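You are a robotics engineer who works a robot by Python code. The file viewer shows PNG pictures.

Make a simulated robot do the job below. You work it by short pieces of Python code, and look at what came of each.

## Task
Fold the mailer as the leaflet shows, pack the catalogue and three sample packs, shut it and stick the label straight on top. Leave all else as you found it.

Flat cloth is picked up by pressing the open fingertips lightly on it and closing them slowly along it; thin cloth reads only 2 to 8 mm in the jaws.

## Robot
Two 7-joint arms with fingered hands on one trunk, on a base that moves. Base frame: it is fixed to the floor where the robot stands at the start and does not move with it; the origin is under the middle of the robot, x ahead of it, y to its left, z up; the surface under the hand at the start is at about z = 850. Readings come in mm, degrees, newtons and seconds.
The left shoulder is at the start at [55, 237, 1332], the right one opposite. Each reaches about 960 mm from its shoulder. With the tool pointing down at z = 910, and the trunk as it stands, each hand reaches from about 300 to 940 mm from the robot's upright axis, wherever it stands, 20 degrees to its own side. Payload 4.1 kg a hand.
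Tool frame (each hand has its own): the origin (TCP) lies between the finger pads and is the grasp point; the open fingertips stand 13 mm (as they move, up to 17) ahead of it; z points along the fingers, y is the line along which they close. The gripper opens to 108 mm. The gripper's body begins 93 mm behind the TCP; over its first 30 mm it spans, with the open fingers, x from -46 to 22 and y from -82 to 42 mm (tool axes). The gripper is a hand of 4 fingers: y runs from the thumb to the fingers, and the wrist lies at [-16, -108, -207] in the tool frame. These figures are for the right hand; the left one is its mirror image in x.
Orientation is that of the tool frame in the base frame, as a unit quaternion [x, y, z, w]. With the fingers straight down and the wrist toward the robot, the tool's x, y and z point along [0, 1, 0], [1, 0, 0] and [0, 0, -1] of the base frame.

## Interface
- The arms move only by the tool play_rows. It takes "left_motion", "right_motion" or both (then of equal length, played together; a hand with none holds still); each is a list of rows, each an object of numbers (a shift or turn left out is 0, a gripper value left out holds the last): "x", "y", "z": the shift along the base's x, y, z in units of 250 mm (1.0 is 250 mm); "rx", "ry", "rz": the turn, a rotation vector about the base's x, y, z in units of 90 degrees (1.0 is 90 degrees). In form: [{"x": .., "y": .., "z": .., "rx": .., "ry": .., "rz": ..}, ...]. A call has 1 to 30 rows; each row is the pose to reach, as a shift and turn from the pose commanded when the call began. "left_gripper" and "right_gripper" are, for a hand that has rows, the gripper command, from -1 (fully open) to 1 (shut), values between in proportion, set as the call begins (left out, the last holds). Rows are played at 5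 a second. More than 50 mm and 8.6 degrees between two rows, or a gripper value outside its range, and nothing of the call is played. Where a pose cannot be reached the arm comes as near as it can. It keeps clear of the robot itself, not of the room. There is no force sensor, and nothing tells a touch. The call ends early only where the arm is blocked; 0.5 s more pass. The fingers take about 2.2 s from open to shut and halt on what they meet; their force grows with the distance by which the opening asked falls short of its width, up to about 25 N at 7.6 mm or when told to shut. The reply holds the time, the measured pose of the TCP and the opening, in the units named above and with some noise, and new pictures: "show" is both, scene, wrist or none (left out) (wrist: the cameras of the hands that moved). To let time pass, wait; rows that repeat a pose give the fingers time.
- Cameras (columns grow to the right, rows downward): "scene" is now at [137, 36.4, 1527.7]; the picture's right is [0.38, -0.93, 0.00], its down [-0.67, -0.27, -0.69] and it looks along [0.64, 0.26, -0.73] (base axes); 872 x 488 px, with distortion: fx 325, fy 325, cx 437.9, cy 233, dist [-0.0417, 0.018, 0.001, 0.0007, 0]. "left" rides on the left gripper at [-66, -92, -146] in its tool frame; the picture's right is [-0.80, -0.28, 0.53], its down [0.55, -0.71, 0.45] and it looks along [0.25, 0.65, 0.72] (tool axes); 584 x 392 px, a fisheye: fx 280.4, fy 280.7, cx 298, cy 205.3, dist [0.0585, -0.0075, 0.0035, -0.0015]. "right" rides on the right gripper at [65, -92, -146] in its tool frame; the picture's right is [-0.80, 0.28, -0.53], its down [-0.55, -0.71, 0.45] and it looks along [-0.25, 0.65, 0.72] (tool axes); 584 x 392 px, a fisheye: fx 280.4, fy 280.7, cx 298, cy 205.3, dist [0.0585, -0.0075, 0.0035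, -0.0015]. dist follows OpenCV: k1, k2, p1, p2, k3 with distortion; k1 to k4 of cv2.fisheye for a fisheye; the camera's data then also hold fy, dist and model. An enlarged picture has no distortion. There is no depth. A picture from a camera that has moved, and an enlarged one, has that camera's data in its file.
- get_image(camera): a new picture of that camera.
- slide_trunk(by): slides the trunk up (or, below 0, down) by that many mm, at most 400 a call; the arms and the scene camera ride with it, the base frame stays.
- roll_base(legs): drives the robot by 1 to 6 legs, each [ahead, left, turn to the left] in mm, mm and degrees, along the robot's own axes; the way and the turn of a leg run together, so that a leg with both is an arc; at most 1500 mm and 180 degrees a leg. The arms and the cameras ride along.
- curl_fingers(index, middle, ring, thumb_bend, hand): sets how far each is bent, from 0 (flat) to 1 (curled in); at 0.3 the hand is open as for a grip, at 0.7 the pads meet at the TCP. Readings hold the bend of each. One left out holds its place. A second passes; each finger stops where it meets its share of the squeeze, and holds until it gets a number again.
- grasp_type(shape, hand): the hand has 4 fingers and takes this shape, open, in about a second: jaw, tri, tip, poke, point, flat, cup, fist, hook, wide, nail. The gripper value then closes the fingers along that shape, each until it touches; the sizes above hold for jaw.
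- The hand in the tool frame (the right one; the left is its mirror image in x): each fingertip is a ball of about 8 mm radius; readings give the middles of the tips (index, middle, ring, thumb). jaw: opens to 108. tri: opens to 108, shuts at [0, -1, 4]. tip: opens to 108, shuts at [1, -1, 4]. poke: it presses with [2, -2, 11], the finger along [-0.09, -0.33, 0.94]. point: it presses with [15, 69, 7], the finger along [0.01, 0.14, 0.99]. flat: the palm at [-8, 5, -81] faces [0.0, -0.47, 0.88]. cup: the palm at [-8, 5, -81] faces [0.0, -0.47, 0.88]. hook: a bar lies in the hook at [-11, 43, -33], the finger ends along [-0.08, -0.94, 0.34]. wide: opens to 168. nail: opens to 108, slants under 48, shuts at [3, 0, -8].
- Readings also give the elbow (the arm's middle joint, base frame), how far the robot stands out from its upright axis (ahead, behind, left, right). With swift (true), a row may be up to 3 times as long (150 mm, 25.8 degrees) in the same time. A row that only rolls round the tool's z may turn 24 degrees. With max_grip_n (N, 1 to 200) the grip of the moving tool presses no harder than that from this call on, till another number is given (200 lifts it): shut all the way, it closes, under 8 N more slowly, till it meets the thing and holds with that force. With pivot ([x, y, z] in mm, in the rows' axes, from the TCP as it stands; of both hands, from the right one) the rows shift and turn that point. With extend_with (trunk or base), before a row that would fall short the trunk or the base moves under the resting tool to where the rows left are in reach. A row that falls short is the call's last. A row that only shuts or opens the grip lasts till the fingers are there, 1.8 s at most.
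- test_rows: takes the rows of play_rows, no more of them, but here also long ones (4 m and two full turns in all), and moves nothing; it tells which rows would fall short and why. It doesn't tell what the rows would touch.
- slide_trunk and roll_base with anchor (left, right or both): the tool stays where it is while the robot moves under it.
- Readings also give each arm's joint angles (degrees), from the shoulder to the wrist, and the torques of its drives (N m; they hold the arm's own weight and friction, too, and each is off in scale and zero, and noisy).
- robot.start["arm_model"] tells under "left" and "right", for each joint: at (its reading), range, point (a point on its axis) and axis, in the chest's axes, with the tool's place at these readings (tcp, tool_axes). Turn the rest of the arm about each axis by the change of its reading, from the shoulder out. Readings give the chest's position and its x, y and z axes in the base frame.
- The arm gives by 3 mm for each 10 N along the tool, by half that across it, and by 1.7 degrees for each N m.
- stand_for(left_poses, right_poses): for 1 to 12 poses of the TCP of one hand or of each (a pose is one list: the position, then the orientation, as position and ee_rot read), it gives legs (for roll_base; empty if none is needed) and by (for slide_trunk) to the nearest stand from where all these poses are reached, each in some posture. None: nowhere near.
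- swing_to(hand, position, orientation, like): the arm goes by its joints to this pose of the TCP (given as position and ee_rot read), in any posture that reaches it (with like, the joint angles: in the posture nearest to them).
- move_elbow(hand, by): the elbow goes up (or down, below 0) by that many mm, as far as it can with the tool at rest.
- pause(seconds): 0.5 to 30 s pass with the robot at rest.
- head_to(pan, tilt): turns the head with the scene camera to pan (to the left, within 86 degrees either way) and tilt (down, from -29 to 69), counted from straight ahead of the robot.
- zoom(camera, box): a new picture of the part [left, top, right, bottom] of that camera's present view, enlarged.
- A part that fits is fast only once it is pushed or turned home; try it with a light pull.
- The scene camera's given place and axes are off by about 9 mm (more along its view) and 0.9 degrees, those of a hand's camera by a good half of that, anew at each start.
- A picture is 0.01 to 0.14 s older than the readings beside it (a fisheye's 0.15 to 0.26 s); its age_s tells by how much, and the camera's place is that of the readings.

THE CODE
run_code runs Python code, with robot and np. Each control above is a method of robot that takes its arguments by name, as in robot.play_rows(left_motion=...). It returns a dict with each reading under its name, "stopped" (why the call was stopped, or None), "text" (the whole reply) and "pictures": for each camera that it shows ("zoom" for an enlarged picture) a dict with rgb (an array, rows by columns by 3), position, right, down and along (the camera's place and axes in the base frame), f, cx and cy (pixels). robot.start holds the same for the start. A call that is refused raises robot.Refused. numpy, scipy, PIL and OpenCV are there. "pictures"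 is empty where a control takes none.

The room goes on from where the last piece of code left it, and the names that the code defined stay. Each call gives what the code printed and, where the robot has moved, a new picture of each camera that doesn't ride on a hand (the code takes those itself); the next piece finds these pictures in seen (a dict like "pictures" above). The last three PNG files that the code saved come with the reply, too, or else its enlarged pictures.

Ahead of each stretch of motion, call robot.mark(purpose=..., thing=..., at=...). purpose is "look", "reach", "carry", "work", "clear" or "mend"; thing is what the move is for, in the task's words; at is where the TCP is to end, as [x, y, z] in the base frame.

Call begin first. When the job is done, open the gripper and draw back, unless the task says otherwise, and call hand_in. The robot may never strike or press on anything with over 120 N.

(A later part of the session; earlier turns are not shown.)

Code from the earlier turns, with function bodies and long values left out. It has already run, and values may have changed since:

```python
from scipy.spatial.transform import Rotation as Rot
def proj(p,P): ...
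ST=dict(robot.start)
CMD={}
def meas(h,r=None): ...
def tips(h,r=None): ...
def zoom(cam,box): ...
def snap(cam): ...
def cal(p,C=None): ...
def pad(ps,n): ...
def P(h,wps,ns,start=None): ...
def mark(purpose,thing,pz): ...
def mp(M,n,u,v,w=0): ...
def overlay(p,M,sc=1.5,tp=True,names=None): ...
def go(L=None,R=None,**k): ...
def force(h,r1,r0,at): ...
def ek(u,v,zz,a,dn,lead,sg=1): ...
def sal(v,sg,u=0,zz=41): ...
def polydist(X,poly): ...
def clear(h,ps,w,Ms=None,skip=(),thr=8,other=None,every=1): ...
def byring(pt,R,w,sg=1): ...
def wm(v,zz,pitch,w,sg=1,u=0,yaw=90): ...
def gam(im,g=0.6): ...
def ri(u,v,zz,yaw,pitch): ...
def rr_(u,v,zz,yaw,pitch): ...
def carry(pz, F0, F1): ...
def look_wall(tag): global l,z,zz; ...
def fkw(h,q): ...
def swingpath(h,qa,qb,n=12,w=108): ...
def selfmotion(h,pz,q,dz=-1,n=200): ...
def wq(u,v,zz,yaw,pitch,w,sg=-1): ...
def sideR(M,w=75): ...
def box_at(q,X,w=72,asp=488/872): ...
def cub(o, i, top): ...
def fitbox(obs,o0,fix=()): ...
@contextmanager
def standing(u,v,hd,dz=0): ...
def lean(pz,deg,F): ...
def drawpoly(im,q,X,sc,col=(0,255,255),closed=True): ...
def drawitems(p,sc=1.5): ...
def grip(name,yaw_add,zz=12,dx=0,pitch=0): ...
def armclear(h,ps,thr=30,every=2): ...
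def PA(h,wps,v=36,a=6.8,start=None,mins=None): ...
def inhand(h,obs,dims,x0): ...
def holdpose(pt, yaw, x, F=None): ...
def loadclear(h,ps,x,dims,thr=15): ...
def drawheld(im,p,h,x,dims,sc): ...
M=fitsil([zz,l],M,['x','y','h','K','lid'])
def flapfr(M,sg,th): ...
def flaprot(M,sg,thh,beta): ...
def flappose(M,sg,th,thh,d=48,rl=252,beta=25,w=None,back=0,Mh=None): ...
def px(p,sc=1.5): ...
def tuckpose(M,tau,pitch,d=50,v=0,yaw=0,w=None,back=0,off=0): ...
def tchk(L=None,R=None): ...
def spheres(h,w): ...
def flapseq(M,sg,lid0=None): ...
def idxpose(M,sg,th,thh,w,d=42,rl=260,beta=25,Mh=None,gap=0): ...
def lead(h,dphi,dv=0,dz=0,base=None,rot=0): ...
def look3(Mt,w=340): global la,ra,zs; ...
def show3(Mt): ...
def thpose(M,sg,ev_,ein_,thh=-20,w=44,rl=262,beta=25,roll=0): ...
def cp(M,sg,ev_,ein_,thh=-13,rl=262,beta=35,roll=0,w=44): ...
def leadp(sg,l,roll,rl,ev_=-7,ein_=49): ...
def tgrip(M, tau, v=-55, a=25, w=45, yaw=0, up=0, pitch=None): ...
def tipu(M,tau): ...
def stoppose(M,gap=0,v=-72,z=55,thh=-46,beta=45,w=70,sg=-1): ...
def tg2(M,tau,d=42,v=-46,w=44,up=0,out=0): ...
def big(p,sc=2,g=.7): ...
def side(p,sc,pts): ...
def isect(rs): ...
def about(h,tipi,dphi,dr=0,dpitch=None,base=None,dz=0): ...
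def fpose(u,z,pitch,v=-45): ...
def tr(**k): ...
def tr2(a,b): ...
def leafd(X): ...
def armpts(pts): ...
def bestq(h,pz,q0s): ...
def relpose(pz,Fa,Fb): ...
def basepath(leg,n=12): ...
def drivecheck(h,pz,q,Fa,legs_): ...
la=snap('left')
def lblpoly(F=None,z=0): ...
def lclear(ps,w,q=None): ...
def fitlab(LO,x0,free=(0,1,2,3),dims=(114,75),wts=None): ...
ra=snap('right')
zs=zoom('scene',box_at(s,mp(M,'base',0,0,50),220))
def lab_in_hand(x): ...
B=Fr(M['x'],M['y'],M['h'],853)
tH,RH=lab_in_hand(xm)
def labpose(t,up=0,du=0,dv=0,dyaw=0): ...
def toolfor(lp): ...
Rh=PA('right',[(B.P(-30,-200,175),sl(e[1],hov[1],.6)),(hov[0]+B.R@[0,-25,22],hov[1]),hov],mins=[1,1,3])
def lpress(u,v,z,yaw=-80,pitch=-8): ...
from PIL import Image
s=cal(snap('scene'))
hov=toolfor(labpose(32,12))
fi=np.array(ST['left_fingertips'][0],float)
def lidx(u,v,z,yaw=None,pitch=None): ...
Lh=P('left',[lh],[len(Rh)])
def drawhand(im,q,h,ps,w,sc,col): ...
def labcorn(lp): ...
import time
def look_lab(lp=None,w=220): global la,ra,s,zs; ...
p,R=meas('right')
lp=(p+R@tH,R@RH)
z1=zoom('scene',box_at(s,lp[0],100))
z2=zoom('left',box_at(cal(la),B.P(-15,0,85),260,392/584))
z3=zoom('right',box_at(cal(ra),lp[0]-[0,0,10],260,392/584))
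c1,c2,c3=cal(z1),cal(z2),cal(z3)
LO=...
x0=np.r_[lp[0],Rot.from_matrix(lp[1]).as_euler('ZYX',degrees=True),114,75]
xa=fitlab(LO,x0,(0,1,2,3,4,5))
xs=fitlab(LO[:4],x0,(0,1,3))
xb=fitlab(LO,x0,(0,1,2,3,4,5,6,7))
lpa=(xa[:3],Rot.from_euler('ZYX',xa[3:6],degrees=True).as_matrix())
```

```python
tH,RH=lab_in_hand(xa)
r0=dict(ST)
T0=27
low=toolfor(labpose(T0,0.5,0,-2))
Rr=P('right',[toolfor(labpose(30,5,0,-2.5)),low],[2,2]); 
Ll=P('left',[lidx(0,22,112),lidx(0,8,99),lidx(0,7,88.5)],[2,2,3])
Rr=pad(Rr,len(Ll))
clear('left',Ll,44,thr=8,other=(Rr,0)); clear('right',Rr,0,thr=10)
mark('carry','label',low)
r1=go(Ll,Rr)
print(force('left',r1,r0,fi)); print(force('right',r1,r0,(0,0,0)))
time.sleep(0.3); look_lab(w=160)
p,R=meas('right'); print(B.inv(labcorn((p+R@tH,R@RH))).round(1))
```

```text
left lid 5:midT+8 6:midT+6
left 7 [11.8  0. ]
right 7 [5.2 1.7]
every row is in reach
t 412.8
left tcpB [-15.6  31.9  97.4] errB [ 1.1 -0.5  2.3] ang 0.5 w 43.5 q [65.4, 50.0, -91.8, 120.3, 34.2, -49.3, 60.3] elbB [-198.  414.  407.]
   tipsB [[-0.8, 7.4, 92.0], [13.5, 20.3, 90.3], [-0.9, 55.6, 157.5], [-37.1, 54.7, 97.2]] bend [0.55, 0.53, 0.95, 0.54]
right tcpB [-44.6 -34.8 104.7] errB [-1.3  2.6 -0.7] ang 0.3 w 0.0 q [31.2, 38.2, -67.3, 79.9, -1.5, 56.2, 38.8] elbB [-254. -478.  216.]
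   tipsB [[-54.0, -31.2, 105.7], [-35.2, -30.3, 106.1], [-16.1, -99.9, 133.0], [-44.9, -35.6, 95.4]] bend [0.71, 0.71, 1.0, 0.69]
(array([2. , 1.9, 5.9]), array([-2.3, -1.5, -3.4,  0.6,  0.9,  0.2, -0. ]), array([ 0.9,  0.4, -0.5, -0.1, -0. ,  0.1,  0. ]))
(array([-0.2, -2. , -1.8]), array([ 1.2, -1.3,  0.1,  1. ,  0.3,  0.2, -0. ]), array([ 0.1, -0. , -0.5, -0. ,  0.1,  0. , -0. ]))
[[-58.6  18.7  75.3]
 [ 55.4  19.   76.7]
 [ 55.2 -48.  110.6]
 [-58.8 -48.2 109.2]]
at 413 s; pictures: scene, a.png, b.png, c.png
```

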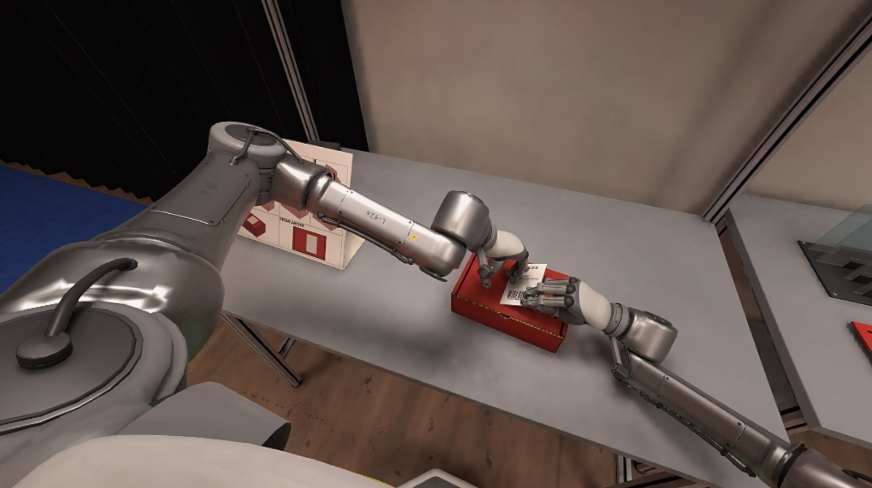

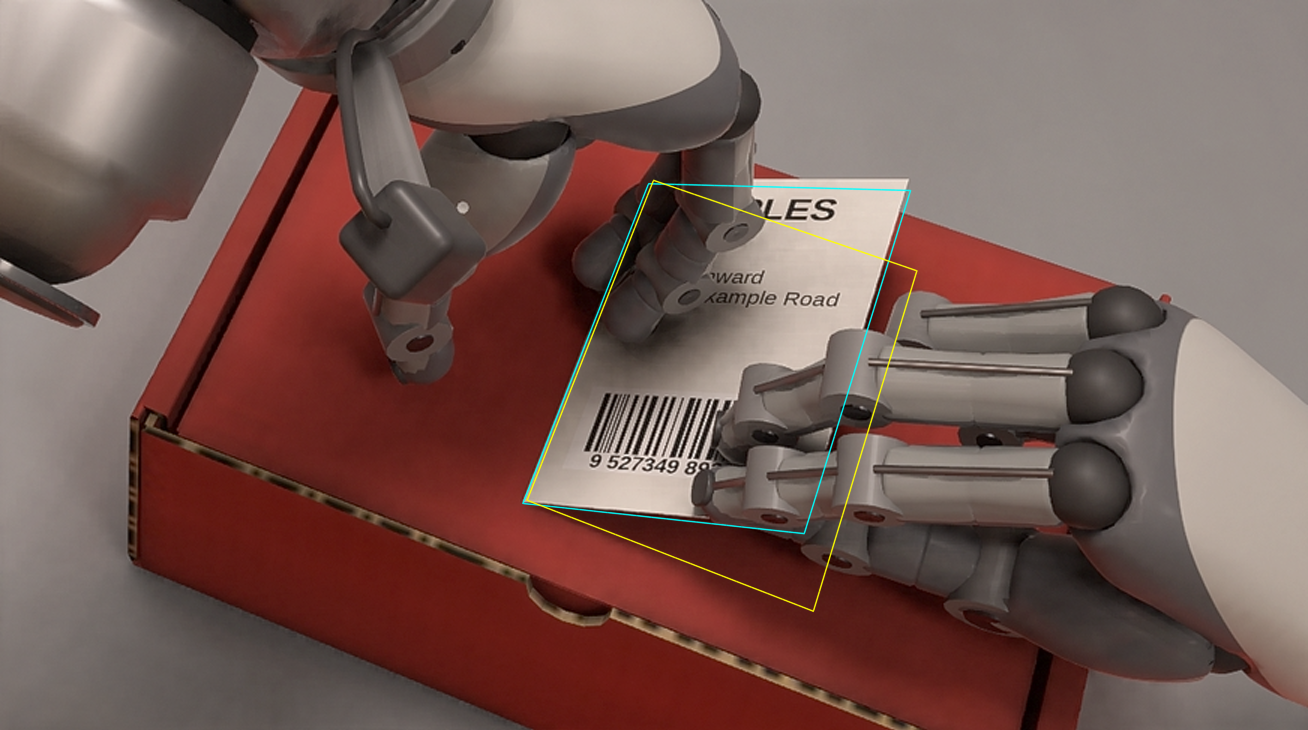

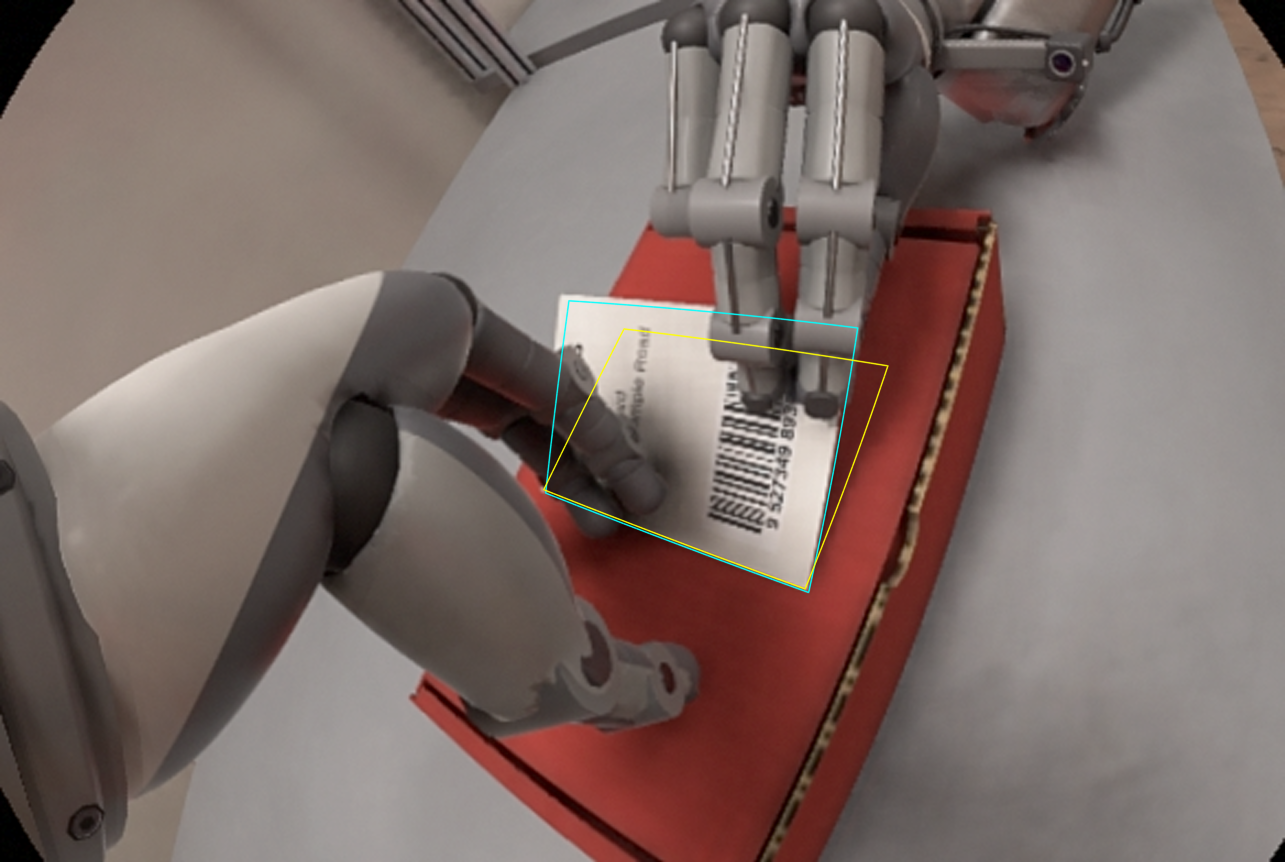

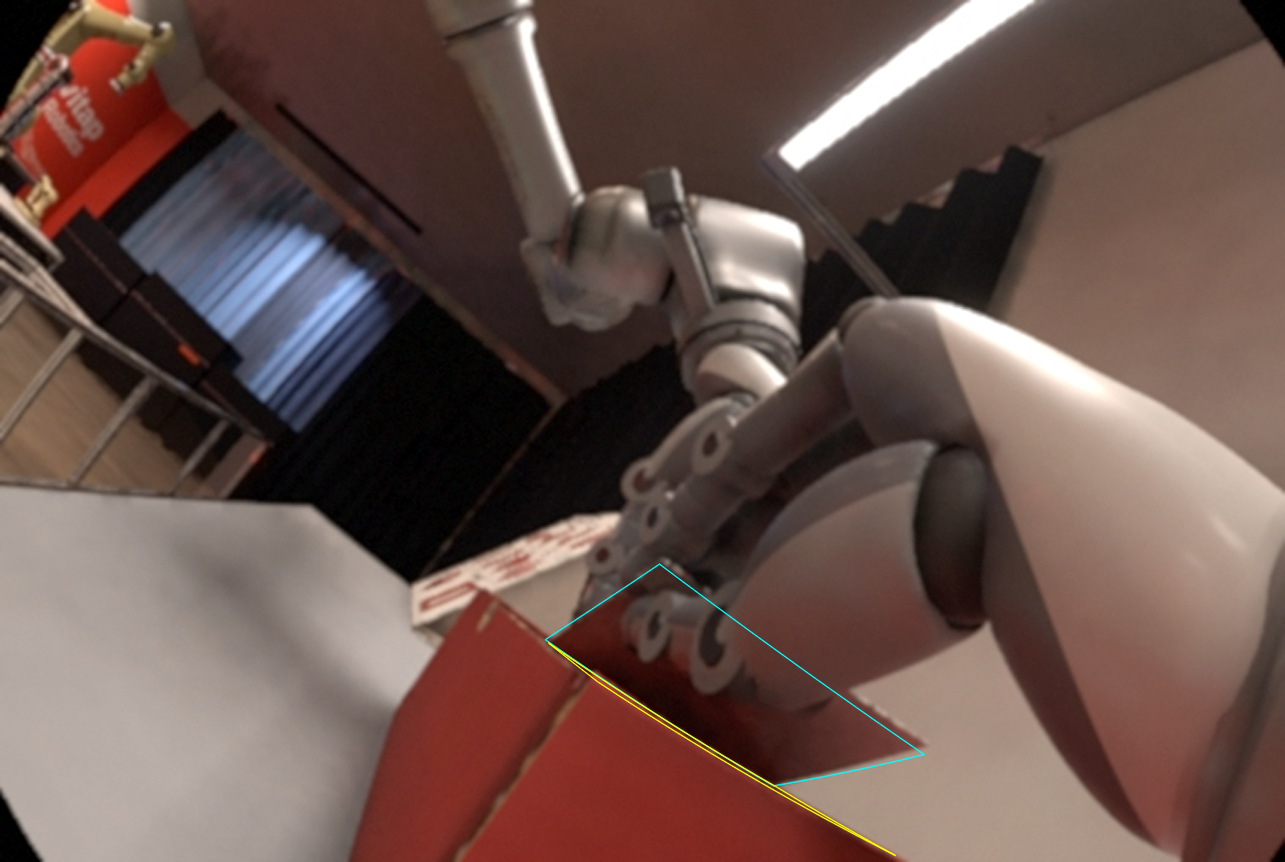

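```python
p,R=meas('right'); lp=(p+R@tH,R@RH)
z1=zoom('scene',box_at(s,lp[0],100))
z2=zoom('left',box_at(cal(la),B.P(-15,0,85),260,392/584))
z3=zoom('right',box_at(cal(ra),lp[0]-[0,0,10],260,392/584))
for n_,p_,sc in(('a',z1,1.5),('b',z2,2.2),('c',z3,2.2)):
    im=big(p_,sc,.7); Image.fromarray(im).save(n_+'.png'); print(p_['rgb'].shape,((proj(cal(p_),labcorn(lp))+.5)*sc-.5).round(0).tolist())
```

```text
(487, 872, 3) [[344.0, 620.0], [545.0, 109.0], [963.0, 120.0], [794.0, 668.0]]
(584, 584, 3) [[853.0, 858.0], [310.0, 650.0], [355.0, 254.0], [959.0, 305.0]]
(584, 584, 3) [[292.0, 497.0], [733.0, 809.0], [1050.0, 766.0], [505.0, 350.0]]
at 413 s; pictures: a.png, b.png, c.png
```

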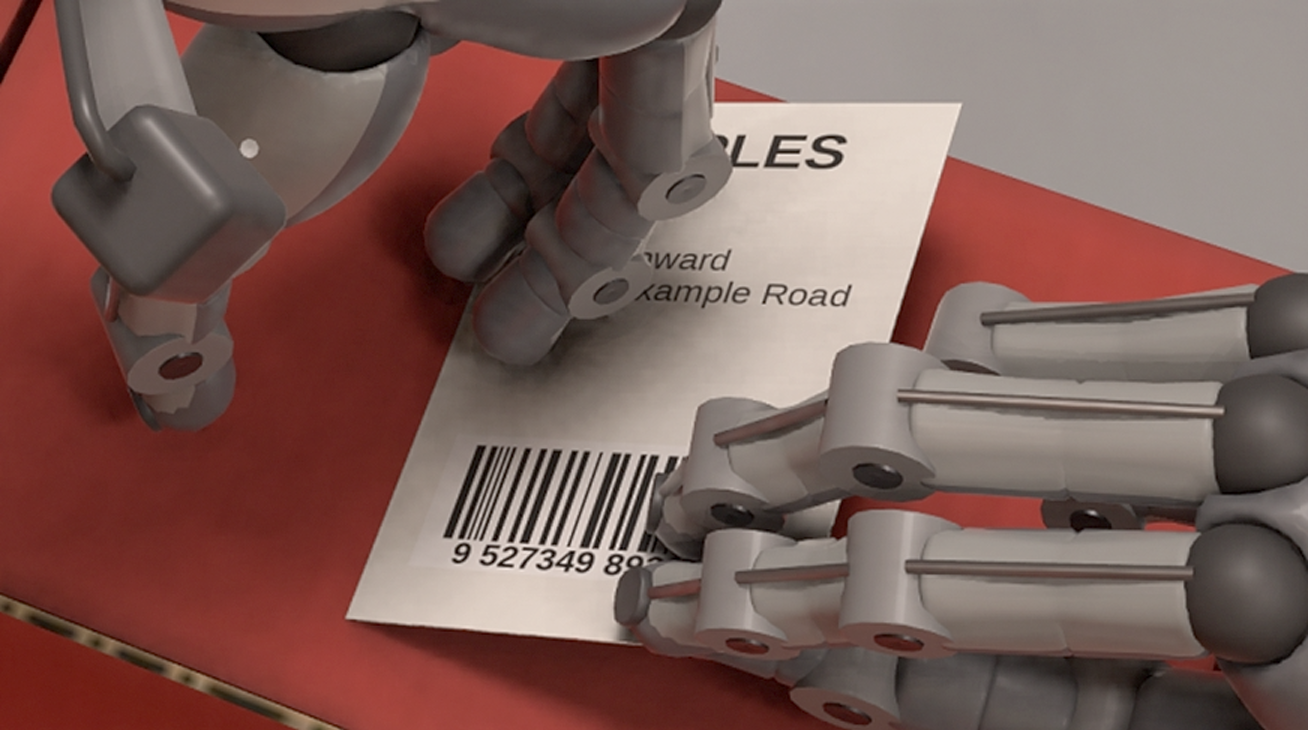

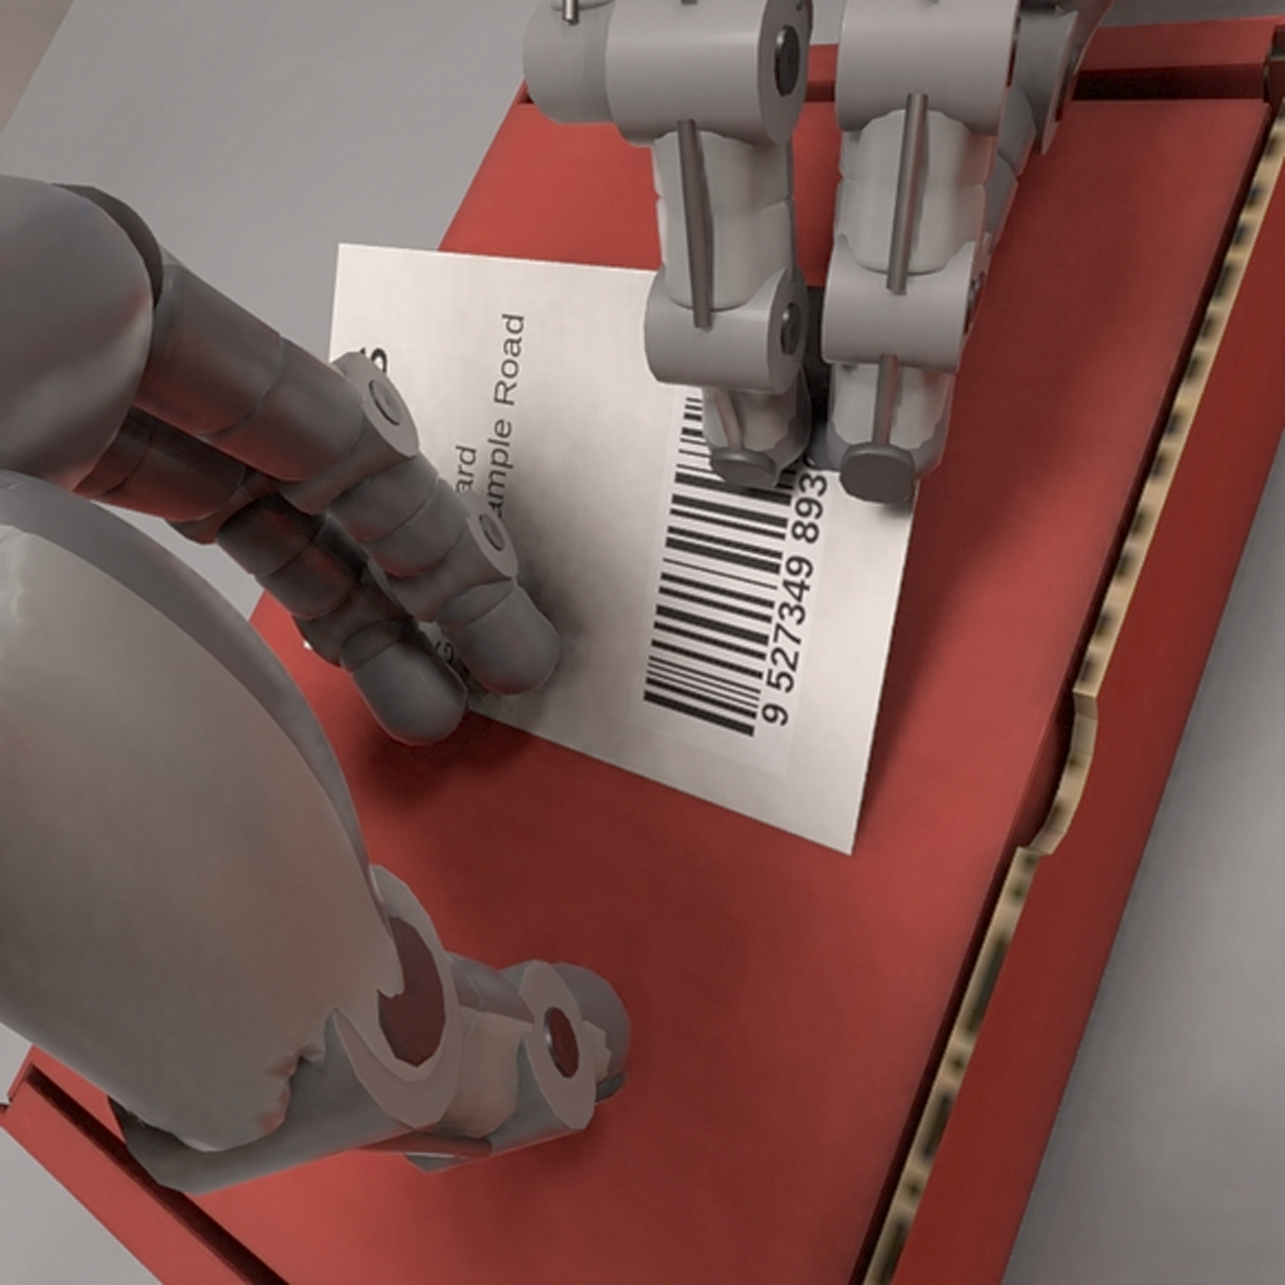

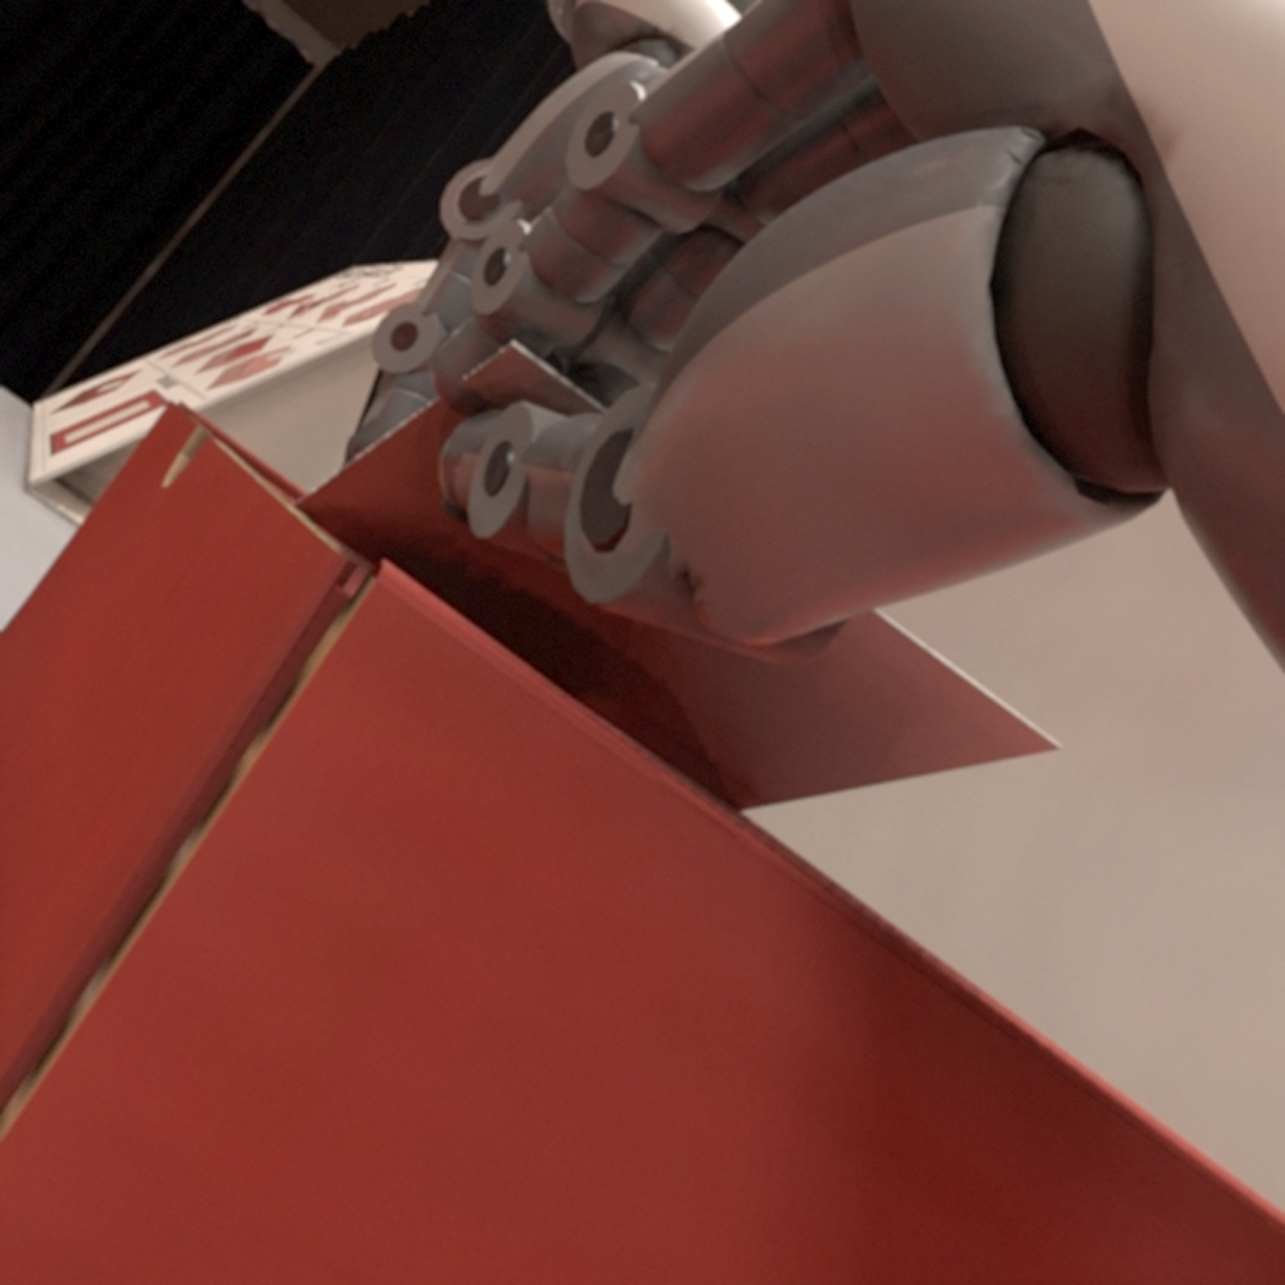

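```python
c1,c2,c3=cal(z1),cal(z2),cal(z3)
LO=[(c1,1.5,(-1,1),(346,619)),(c1,1.5,(1,-1),(962,103)),
(c2,2.2,(-1,1),(852,855)),(c2,2.2,(1,-1),(339,243)),(c2,2.2,(1,1),(304,646)),
(c3,2.2,(-1,1),(298,503)),(c3,2.2,(1,1),(740,808)),(c3,2.2,(1,-1),(1060,747)),(c3,2.2,(-1,-1),(513,340))]
x0=np.r_[lp[0],Rot.from_matrix(lp[1]).as_euler('ZYX',degrees=True),114,75]
xa=fitlab(LO,x0,(0,1,2,3,4,5)); print(B.inv(xa[:3]).round(1),(xa-x0).round(2),xa[3:6].round(2))
lpa=(xa[:3],Rot.from_euler('ZYX',xa[3:6],degrees=True).as_matrix()); print(B.inv(labcorn(lpa)).round(1))
```

```text
[ 0.5 -0.3  0.4  0.1 -0.6 -0.3  0.   0.5 -0.  -0.4 -0.6 -0.2  0.   0.
 -0.7 -0.2  0.1  0.1]
[ -0.9 -14.5  94.5] [ 0.75  0.2   1.56 -0.02 -0.76 -2.14  0.    0.  ] [  5.01  -1.47 -28.99]
[[-57.5  18.2  74.9]
 [ 56.5  18.4  77.8]
 [ 55.6 -47.2 114.1]
 [-58.3 -47.4 111.2]]
at 413 s; pictures: none, as the robot has not moved
```

```python
def sh(ps,d): return (ps[0]+B.R@np.array(d,float),ps[1])
base_=CMD['right']
mark('clear','label',sh(base_,(0,-45,25)))
r2=go(P('left',[lidx(0,7,87)],[3]),P('right',[sh(base_,(0,0,3))],[3]),rg=1-2*15/108,max_grip_n=200)
print(force('left',r2,r0,fi))
time.sleep(0.25); look_lab(lpa,w=160)
```

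```text
left 3 [0.6 0. ]
right 3 [1.3 0. ]
every row is in reach
t 414.7
left tcpB [-16.2  32.   95.3] errB [ 0.5 -0.4  1.7] ang 0.5 w 44.3 q [65.3, 49.8, -91.8, 120.2, 34.1, -49.3, 60.3] elbB [-198.  411.  403.]
   tipsB [[0.1, 5.1, 88.8], [12.9, 20.4, 88.2], [-1.5, 55.7, 155.4], [-37.7, 54.9, 95.1]] bend [0.53, 0.53, 0.95, 0.54]
right tcpB [-44.2 -35.8 108.2] errB [-0.9  1.7 -0.2] ang 0.3 w 18.2 q [31.2, 38.6, -67.1, 80.4, -1.5, 55.9, 39.0] elbB [-250. -479.  212.]
   tipsB [[-55.1, -27.0, 120.2], [-36.4, -25.9, 121.5], [-16.0, -92.5, 128.1], [-40.6, -40.7, 88.8]] bend [0.65, 0.65, 0.95, 0.62]
(array([0.6, 2.1, 6. ]), array([-2. , -1.3, -2.9,  0. ,  0.7,  0.2, -0.1]), array([ 0.7,  0.4, -0.4, -0.1, -0. ,  0.1, -0.1]))
at 415 s; pictures: scene, a.png, b.png, c.png
```

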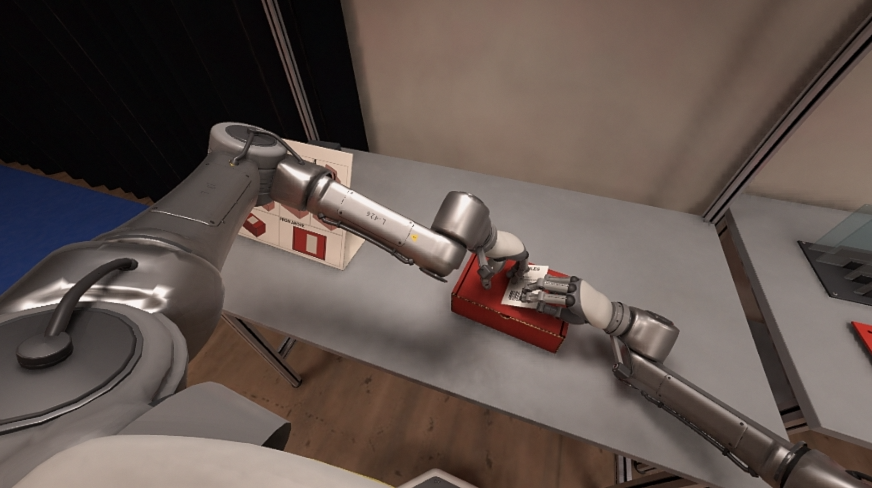

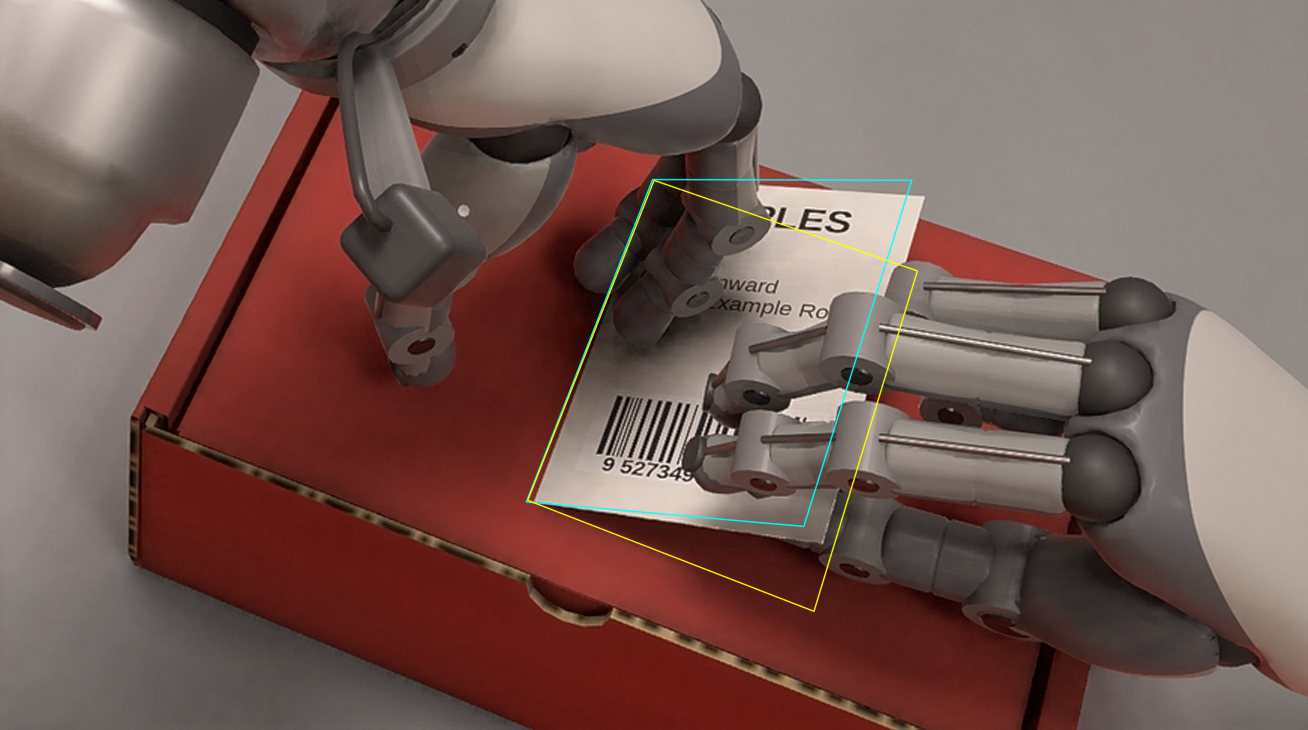

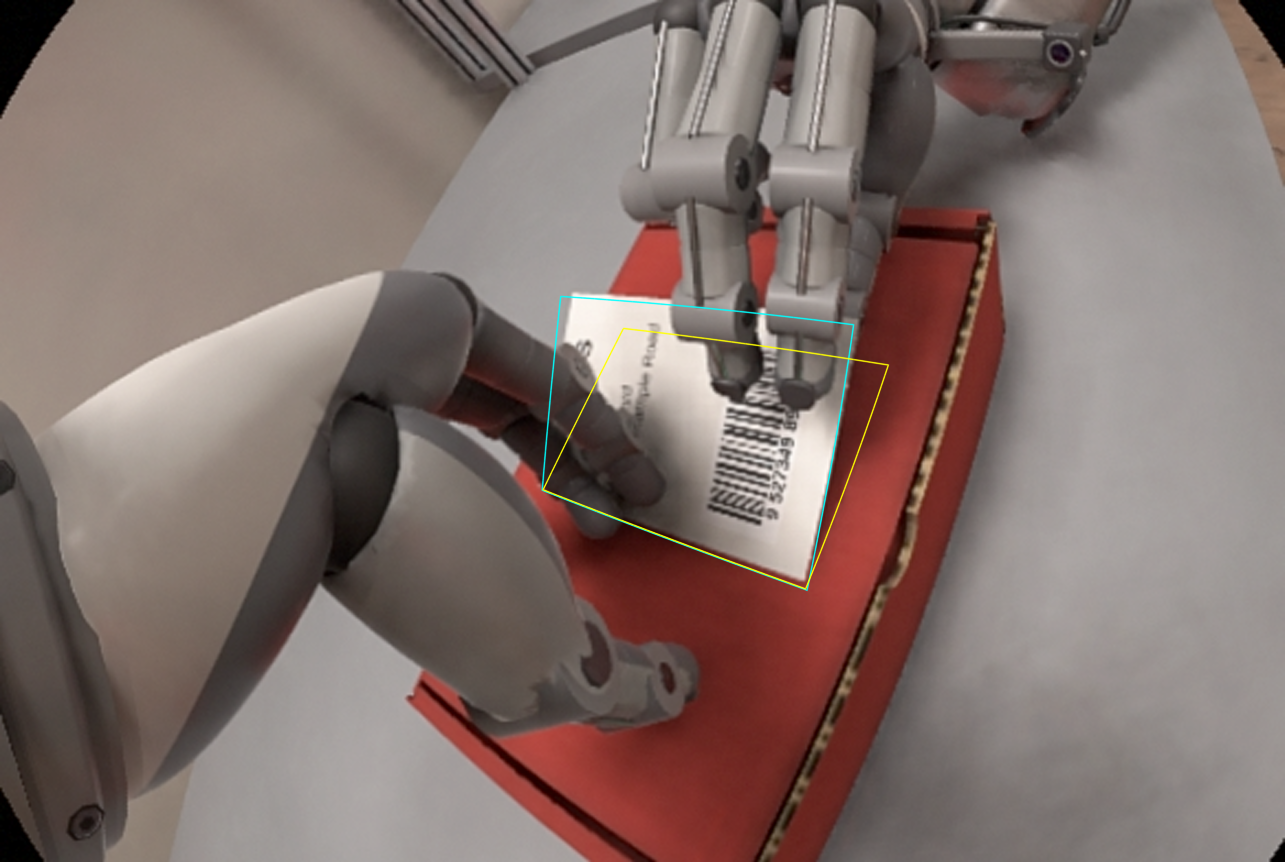

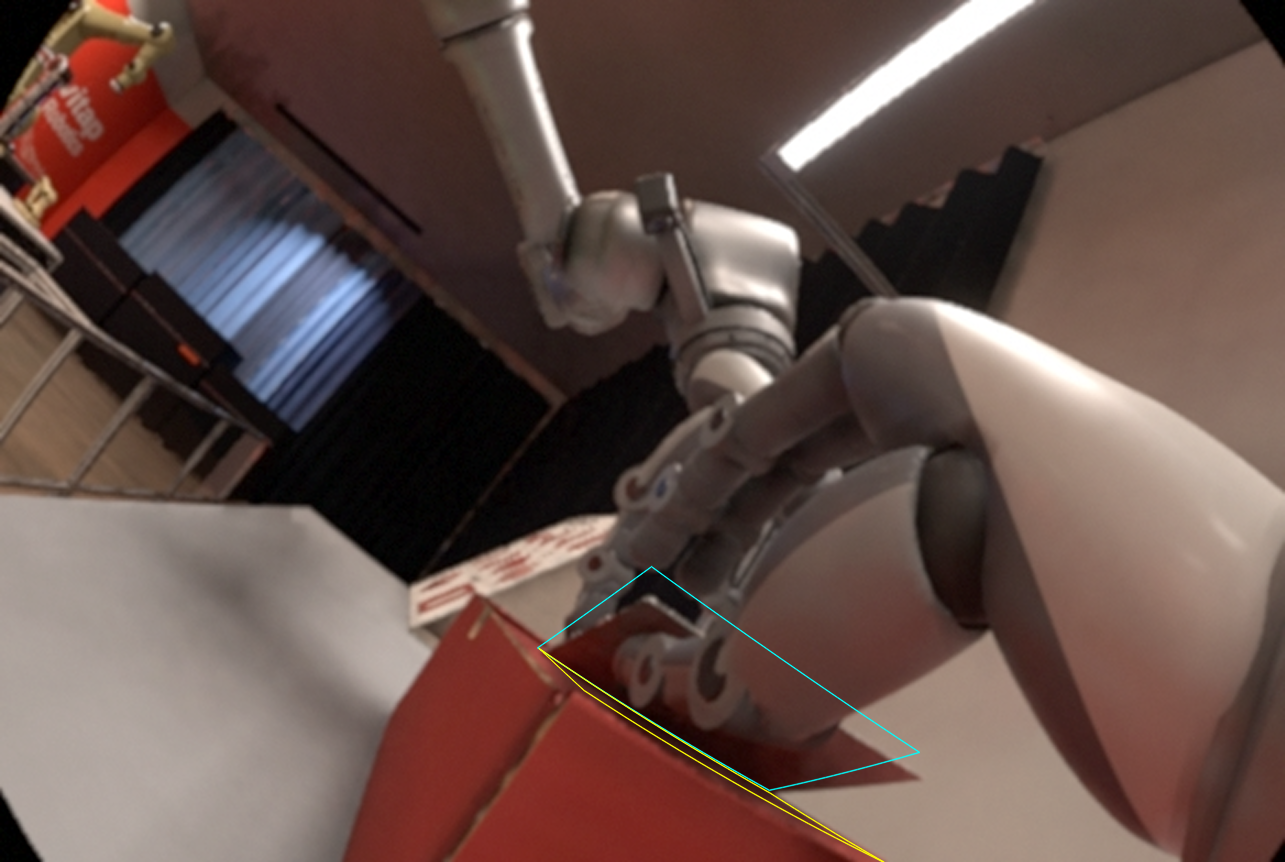

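```python
LO=[(cal(zs),1.5,(-1,1),(536,502)),(cal(zs),1.5,(1,-1),(924,196)),(cal(zs),1.5,(-1,-1),(823,542)),
(cal(la),2.2,(-1,1),(804,579)),(cal(la),2.2,(1,-1),(573,293)),
(cal(ra),2.2,(1,-1),(921,778)),(cal(ra),2.2,(-1,-1),(649,595))]
xc=fitlab(LO,xa,(0,1,2,3,4,5)); print(B.inv(xc[:3]).round(1),xc[3:6].round(2))
lpc=(xc[:3],Rot.from_euler('ZYX',xc[3:6],degrees=True).as_matrix()); print(B.inv(labcorn(lpc)).round(1))
print('pin dist to plane',(tips('left')[0]-lpc[0])@lpc[1],'thumb',(tips('right')[3]-lpc[0])@lpc[1])
```

```text
[ 0.2 -0.2  0.5 -0.  -0.1  0.1  0.4  0.4  0.2  1.1  0.8 -0.3  0.1 -0.1]
[  1.1 -18.2  90.5] [  5.36  -1.55 -23.48]
[[-55.7  15.7  74.1]
 [ 58.2  16.6  77.2]
 [ 58.  -52.2 107. ]
 [-56.  -53.1 103.9]]
pin dist to plane [-0.88698911 22.08873252  7.6767584 ] thumb [-41.89687216 -20.02136074  -9.3346935 ]
at 415 s; pictures: none, as the robot has not moved
```

```python
b2=CMD['right']
Rr=[b2,b2]+[sh(b2,d) for d in((0,-5,2),(0,-13,5.5),(0,-23,9),(0,-36,13),(0,-54,20),(0,-76,32),(0,-95,45))]
Ll=[lidx(0,7.3,85.5),lidx(0,7.5,84.5),lidx(0,7.5,84),lidx(0,7.5,84),lidx(0,7.5,83.5),lidx(0,7.5,82),lidx(0,7.5,80.5),lidx(0,7.5,80),lidx(0,7.5,80)]
clear('right',Rr,18,thr=5)
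mark('clear','label',Rr[-1])
r3=go(Ll,Rr)
print(force('left',r3,r0,fi))
time.sleep(0.25)
tgt=labpose(0,0); look_lab(tgt,w=160)
```

```text
left 9 [1.5 0. ]
right 9 [25.1  0. ]
every row is in reach
t 417.1
left tcpB [-15.9  31.8  89.6] errB [ 0.8 -1.1  3. ] ang 1.1 w 44.4 q [64.1, 49.7, -91.7, 119.5, 32.7, -48.6, 60.2] elbB [-202.  413.  397.]
   tipsB [[1.8, 4.5, 84.7], [13.3, 20.2, 82.8], [-1.8, 55.8, 149.7], [-37.4, 54.7, 89.1]] bend [0.52, 0.53, 0.95, 0.54]
right tcpB [ -44.6 -130.2  153.5] errB [-1.2  2.3  0.1] ang 0.4 w 14.6 q [29.6, 50.8, -64.4, 86.9, 0.6, 61.2, 41.7] elbB [-272. -546.  263.]
   tipsB [[-55.4, -121.4, 165.5], [-36.8, -120.3, 166.8], [-16.4, -187.0, 173.1], [-42.7, -133.2, 138.3]] bend [0.65, 0.65, 0.95, 0.65]
(array([ 3.1, -1.3, 11.4]), array([-4.9, -0.1, -6.9, -0.8,  1.9, -1. , -0.1]), array([ 1.7,  0.3, -0.6, -0.1,  0.1,  0. ,  0.1]))
at 417 s; pictures: scene, a.png, b.png, c.png
```

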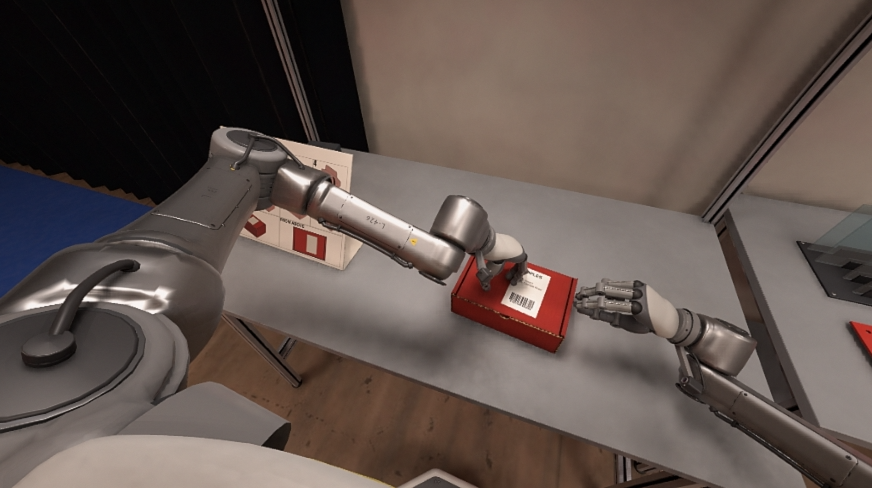

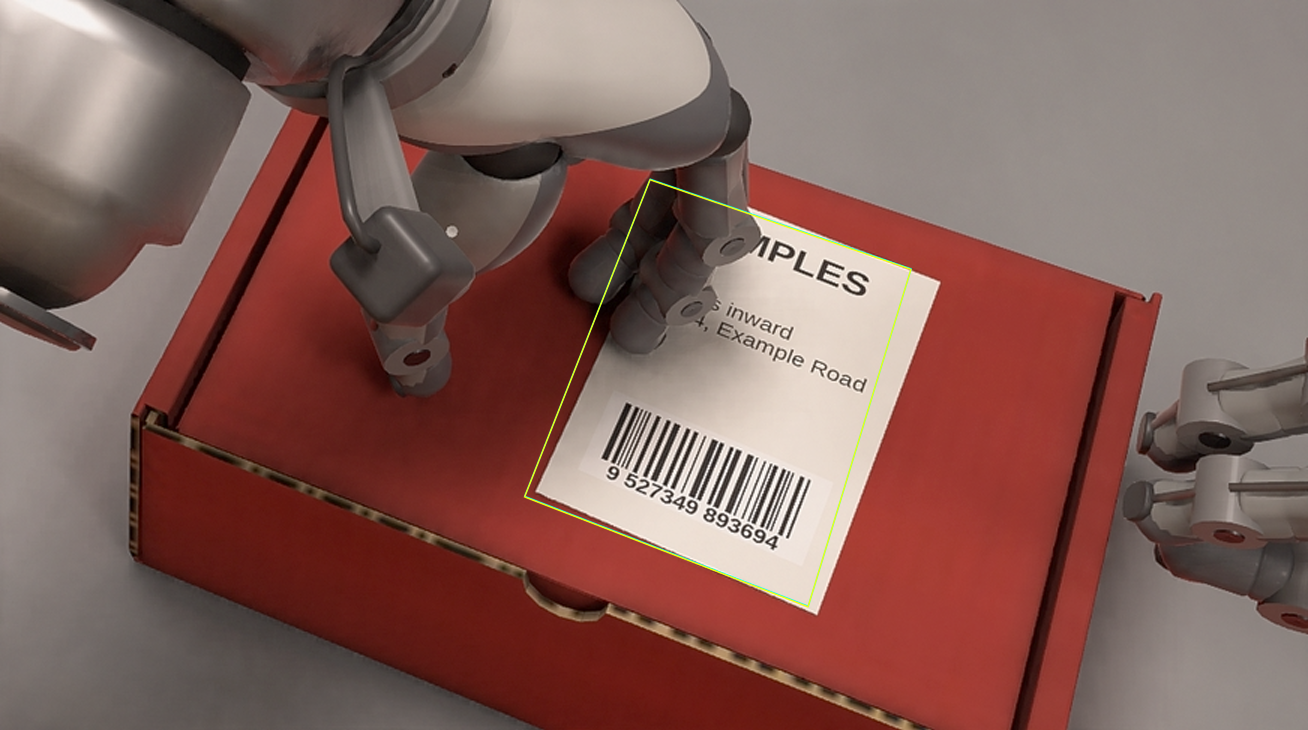

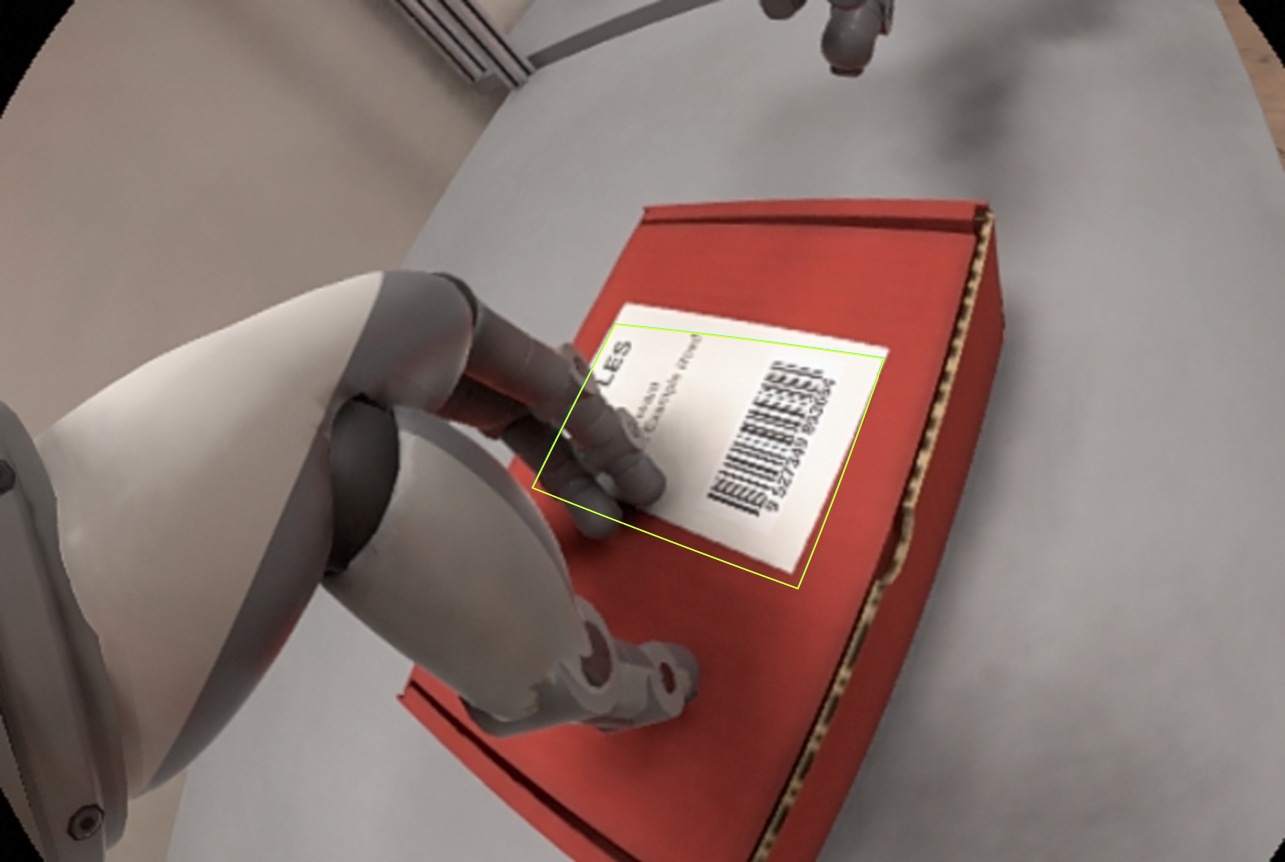

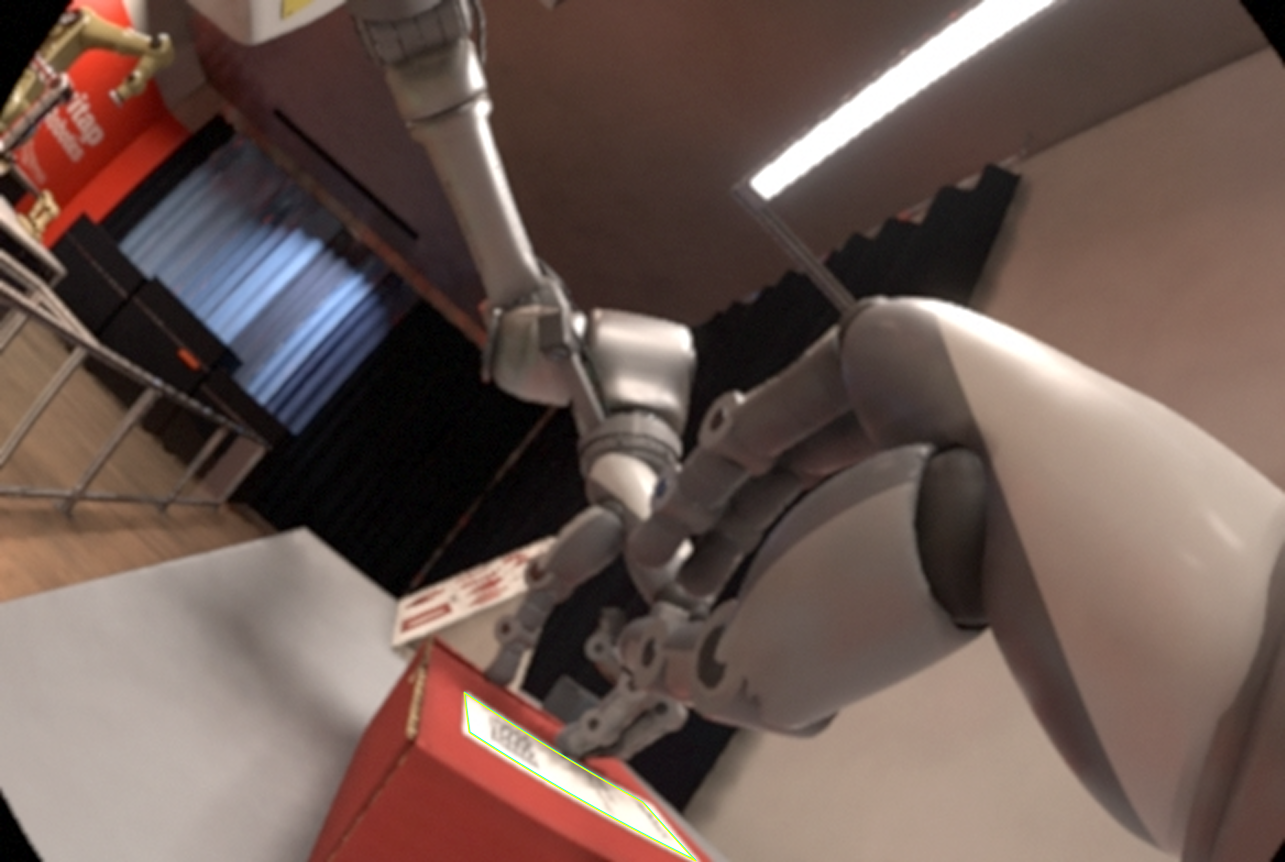

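```python
z1=zoom('scene',box_at(s,B.P(0,-25,76),100))
z2=zoom('left',box_at(cal(la),B.P(-15,-25,76),260,392/584))
z3=zoom('right',box_at(cal(ra),B.P(-10,-25,76),180,392/584))
for n_,p_,sc in(('a',z1,1.5),('b',z2,2.2),('c',z3,2.2)):
    im=big(p_,sc,.8); Image.fromarray(im).save(n_+'.png')
```

```text
at 417 s; pictures: a.png, b.png, c.png
```

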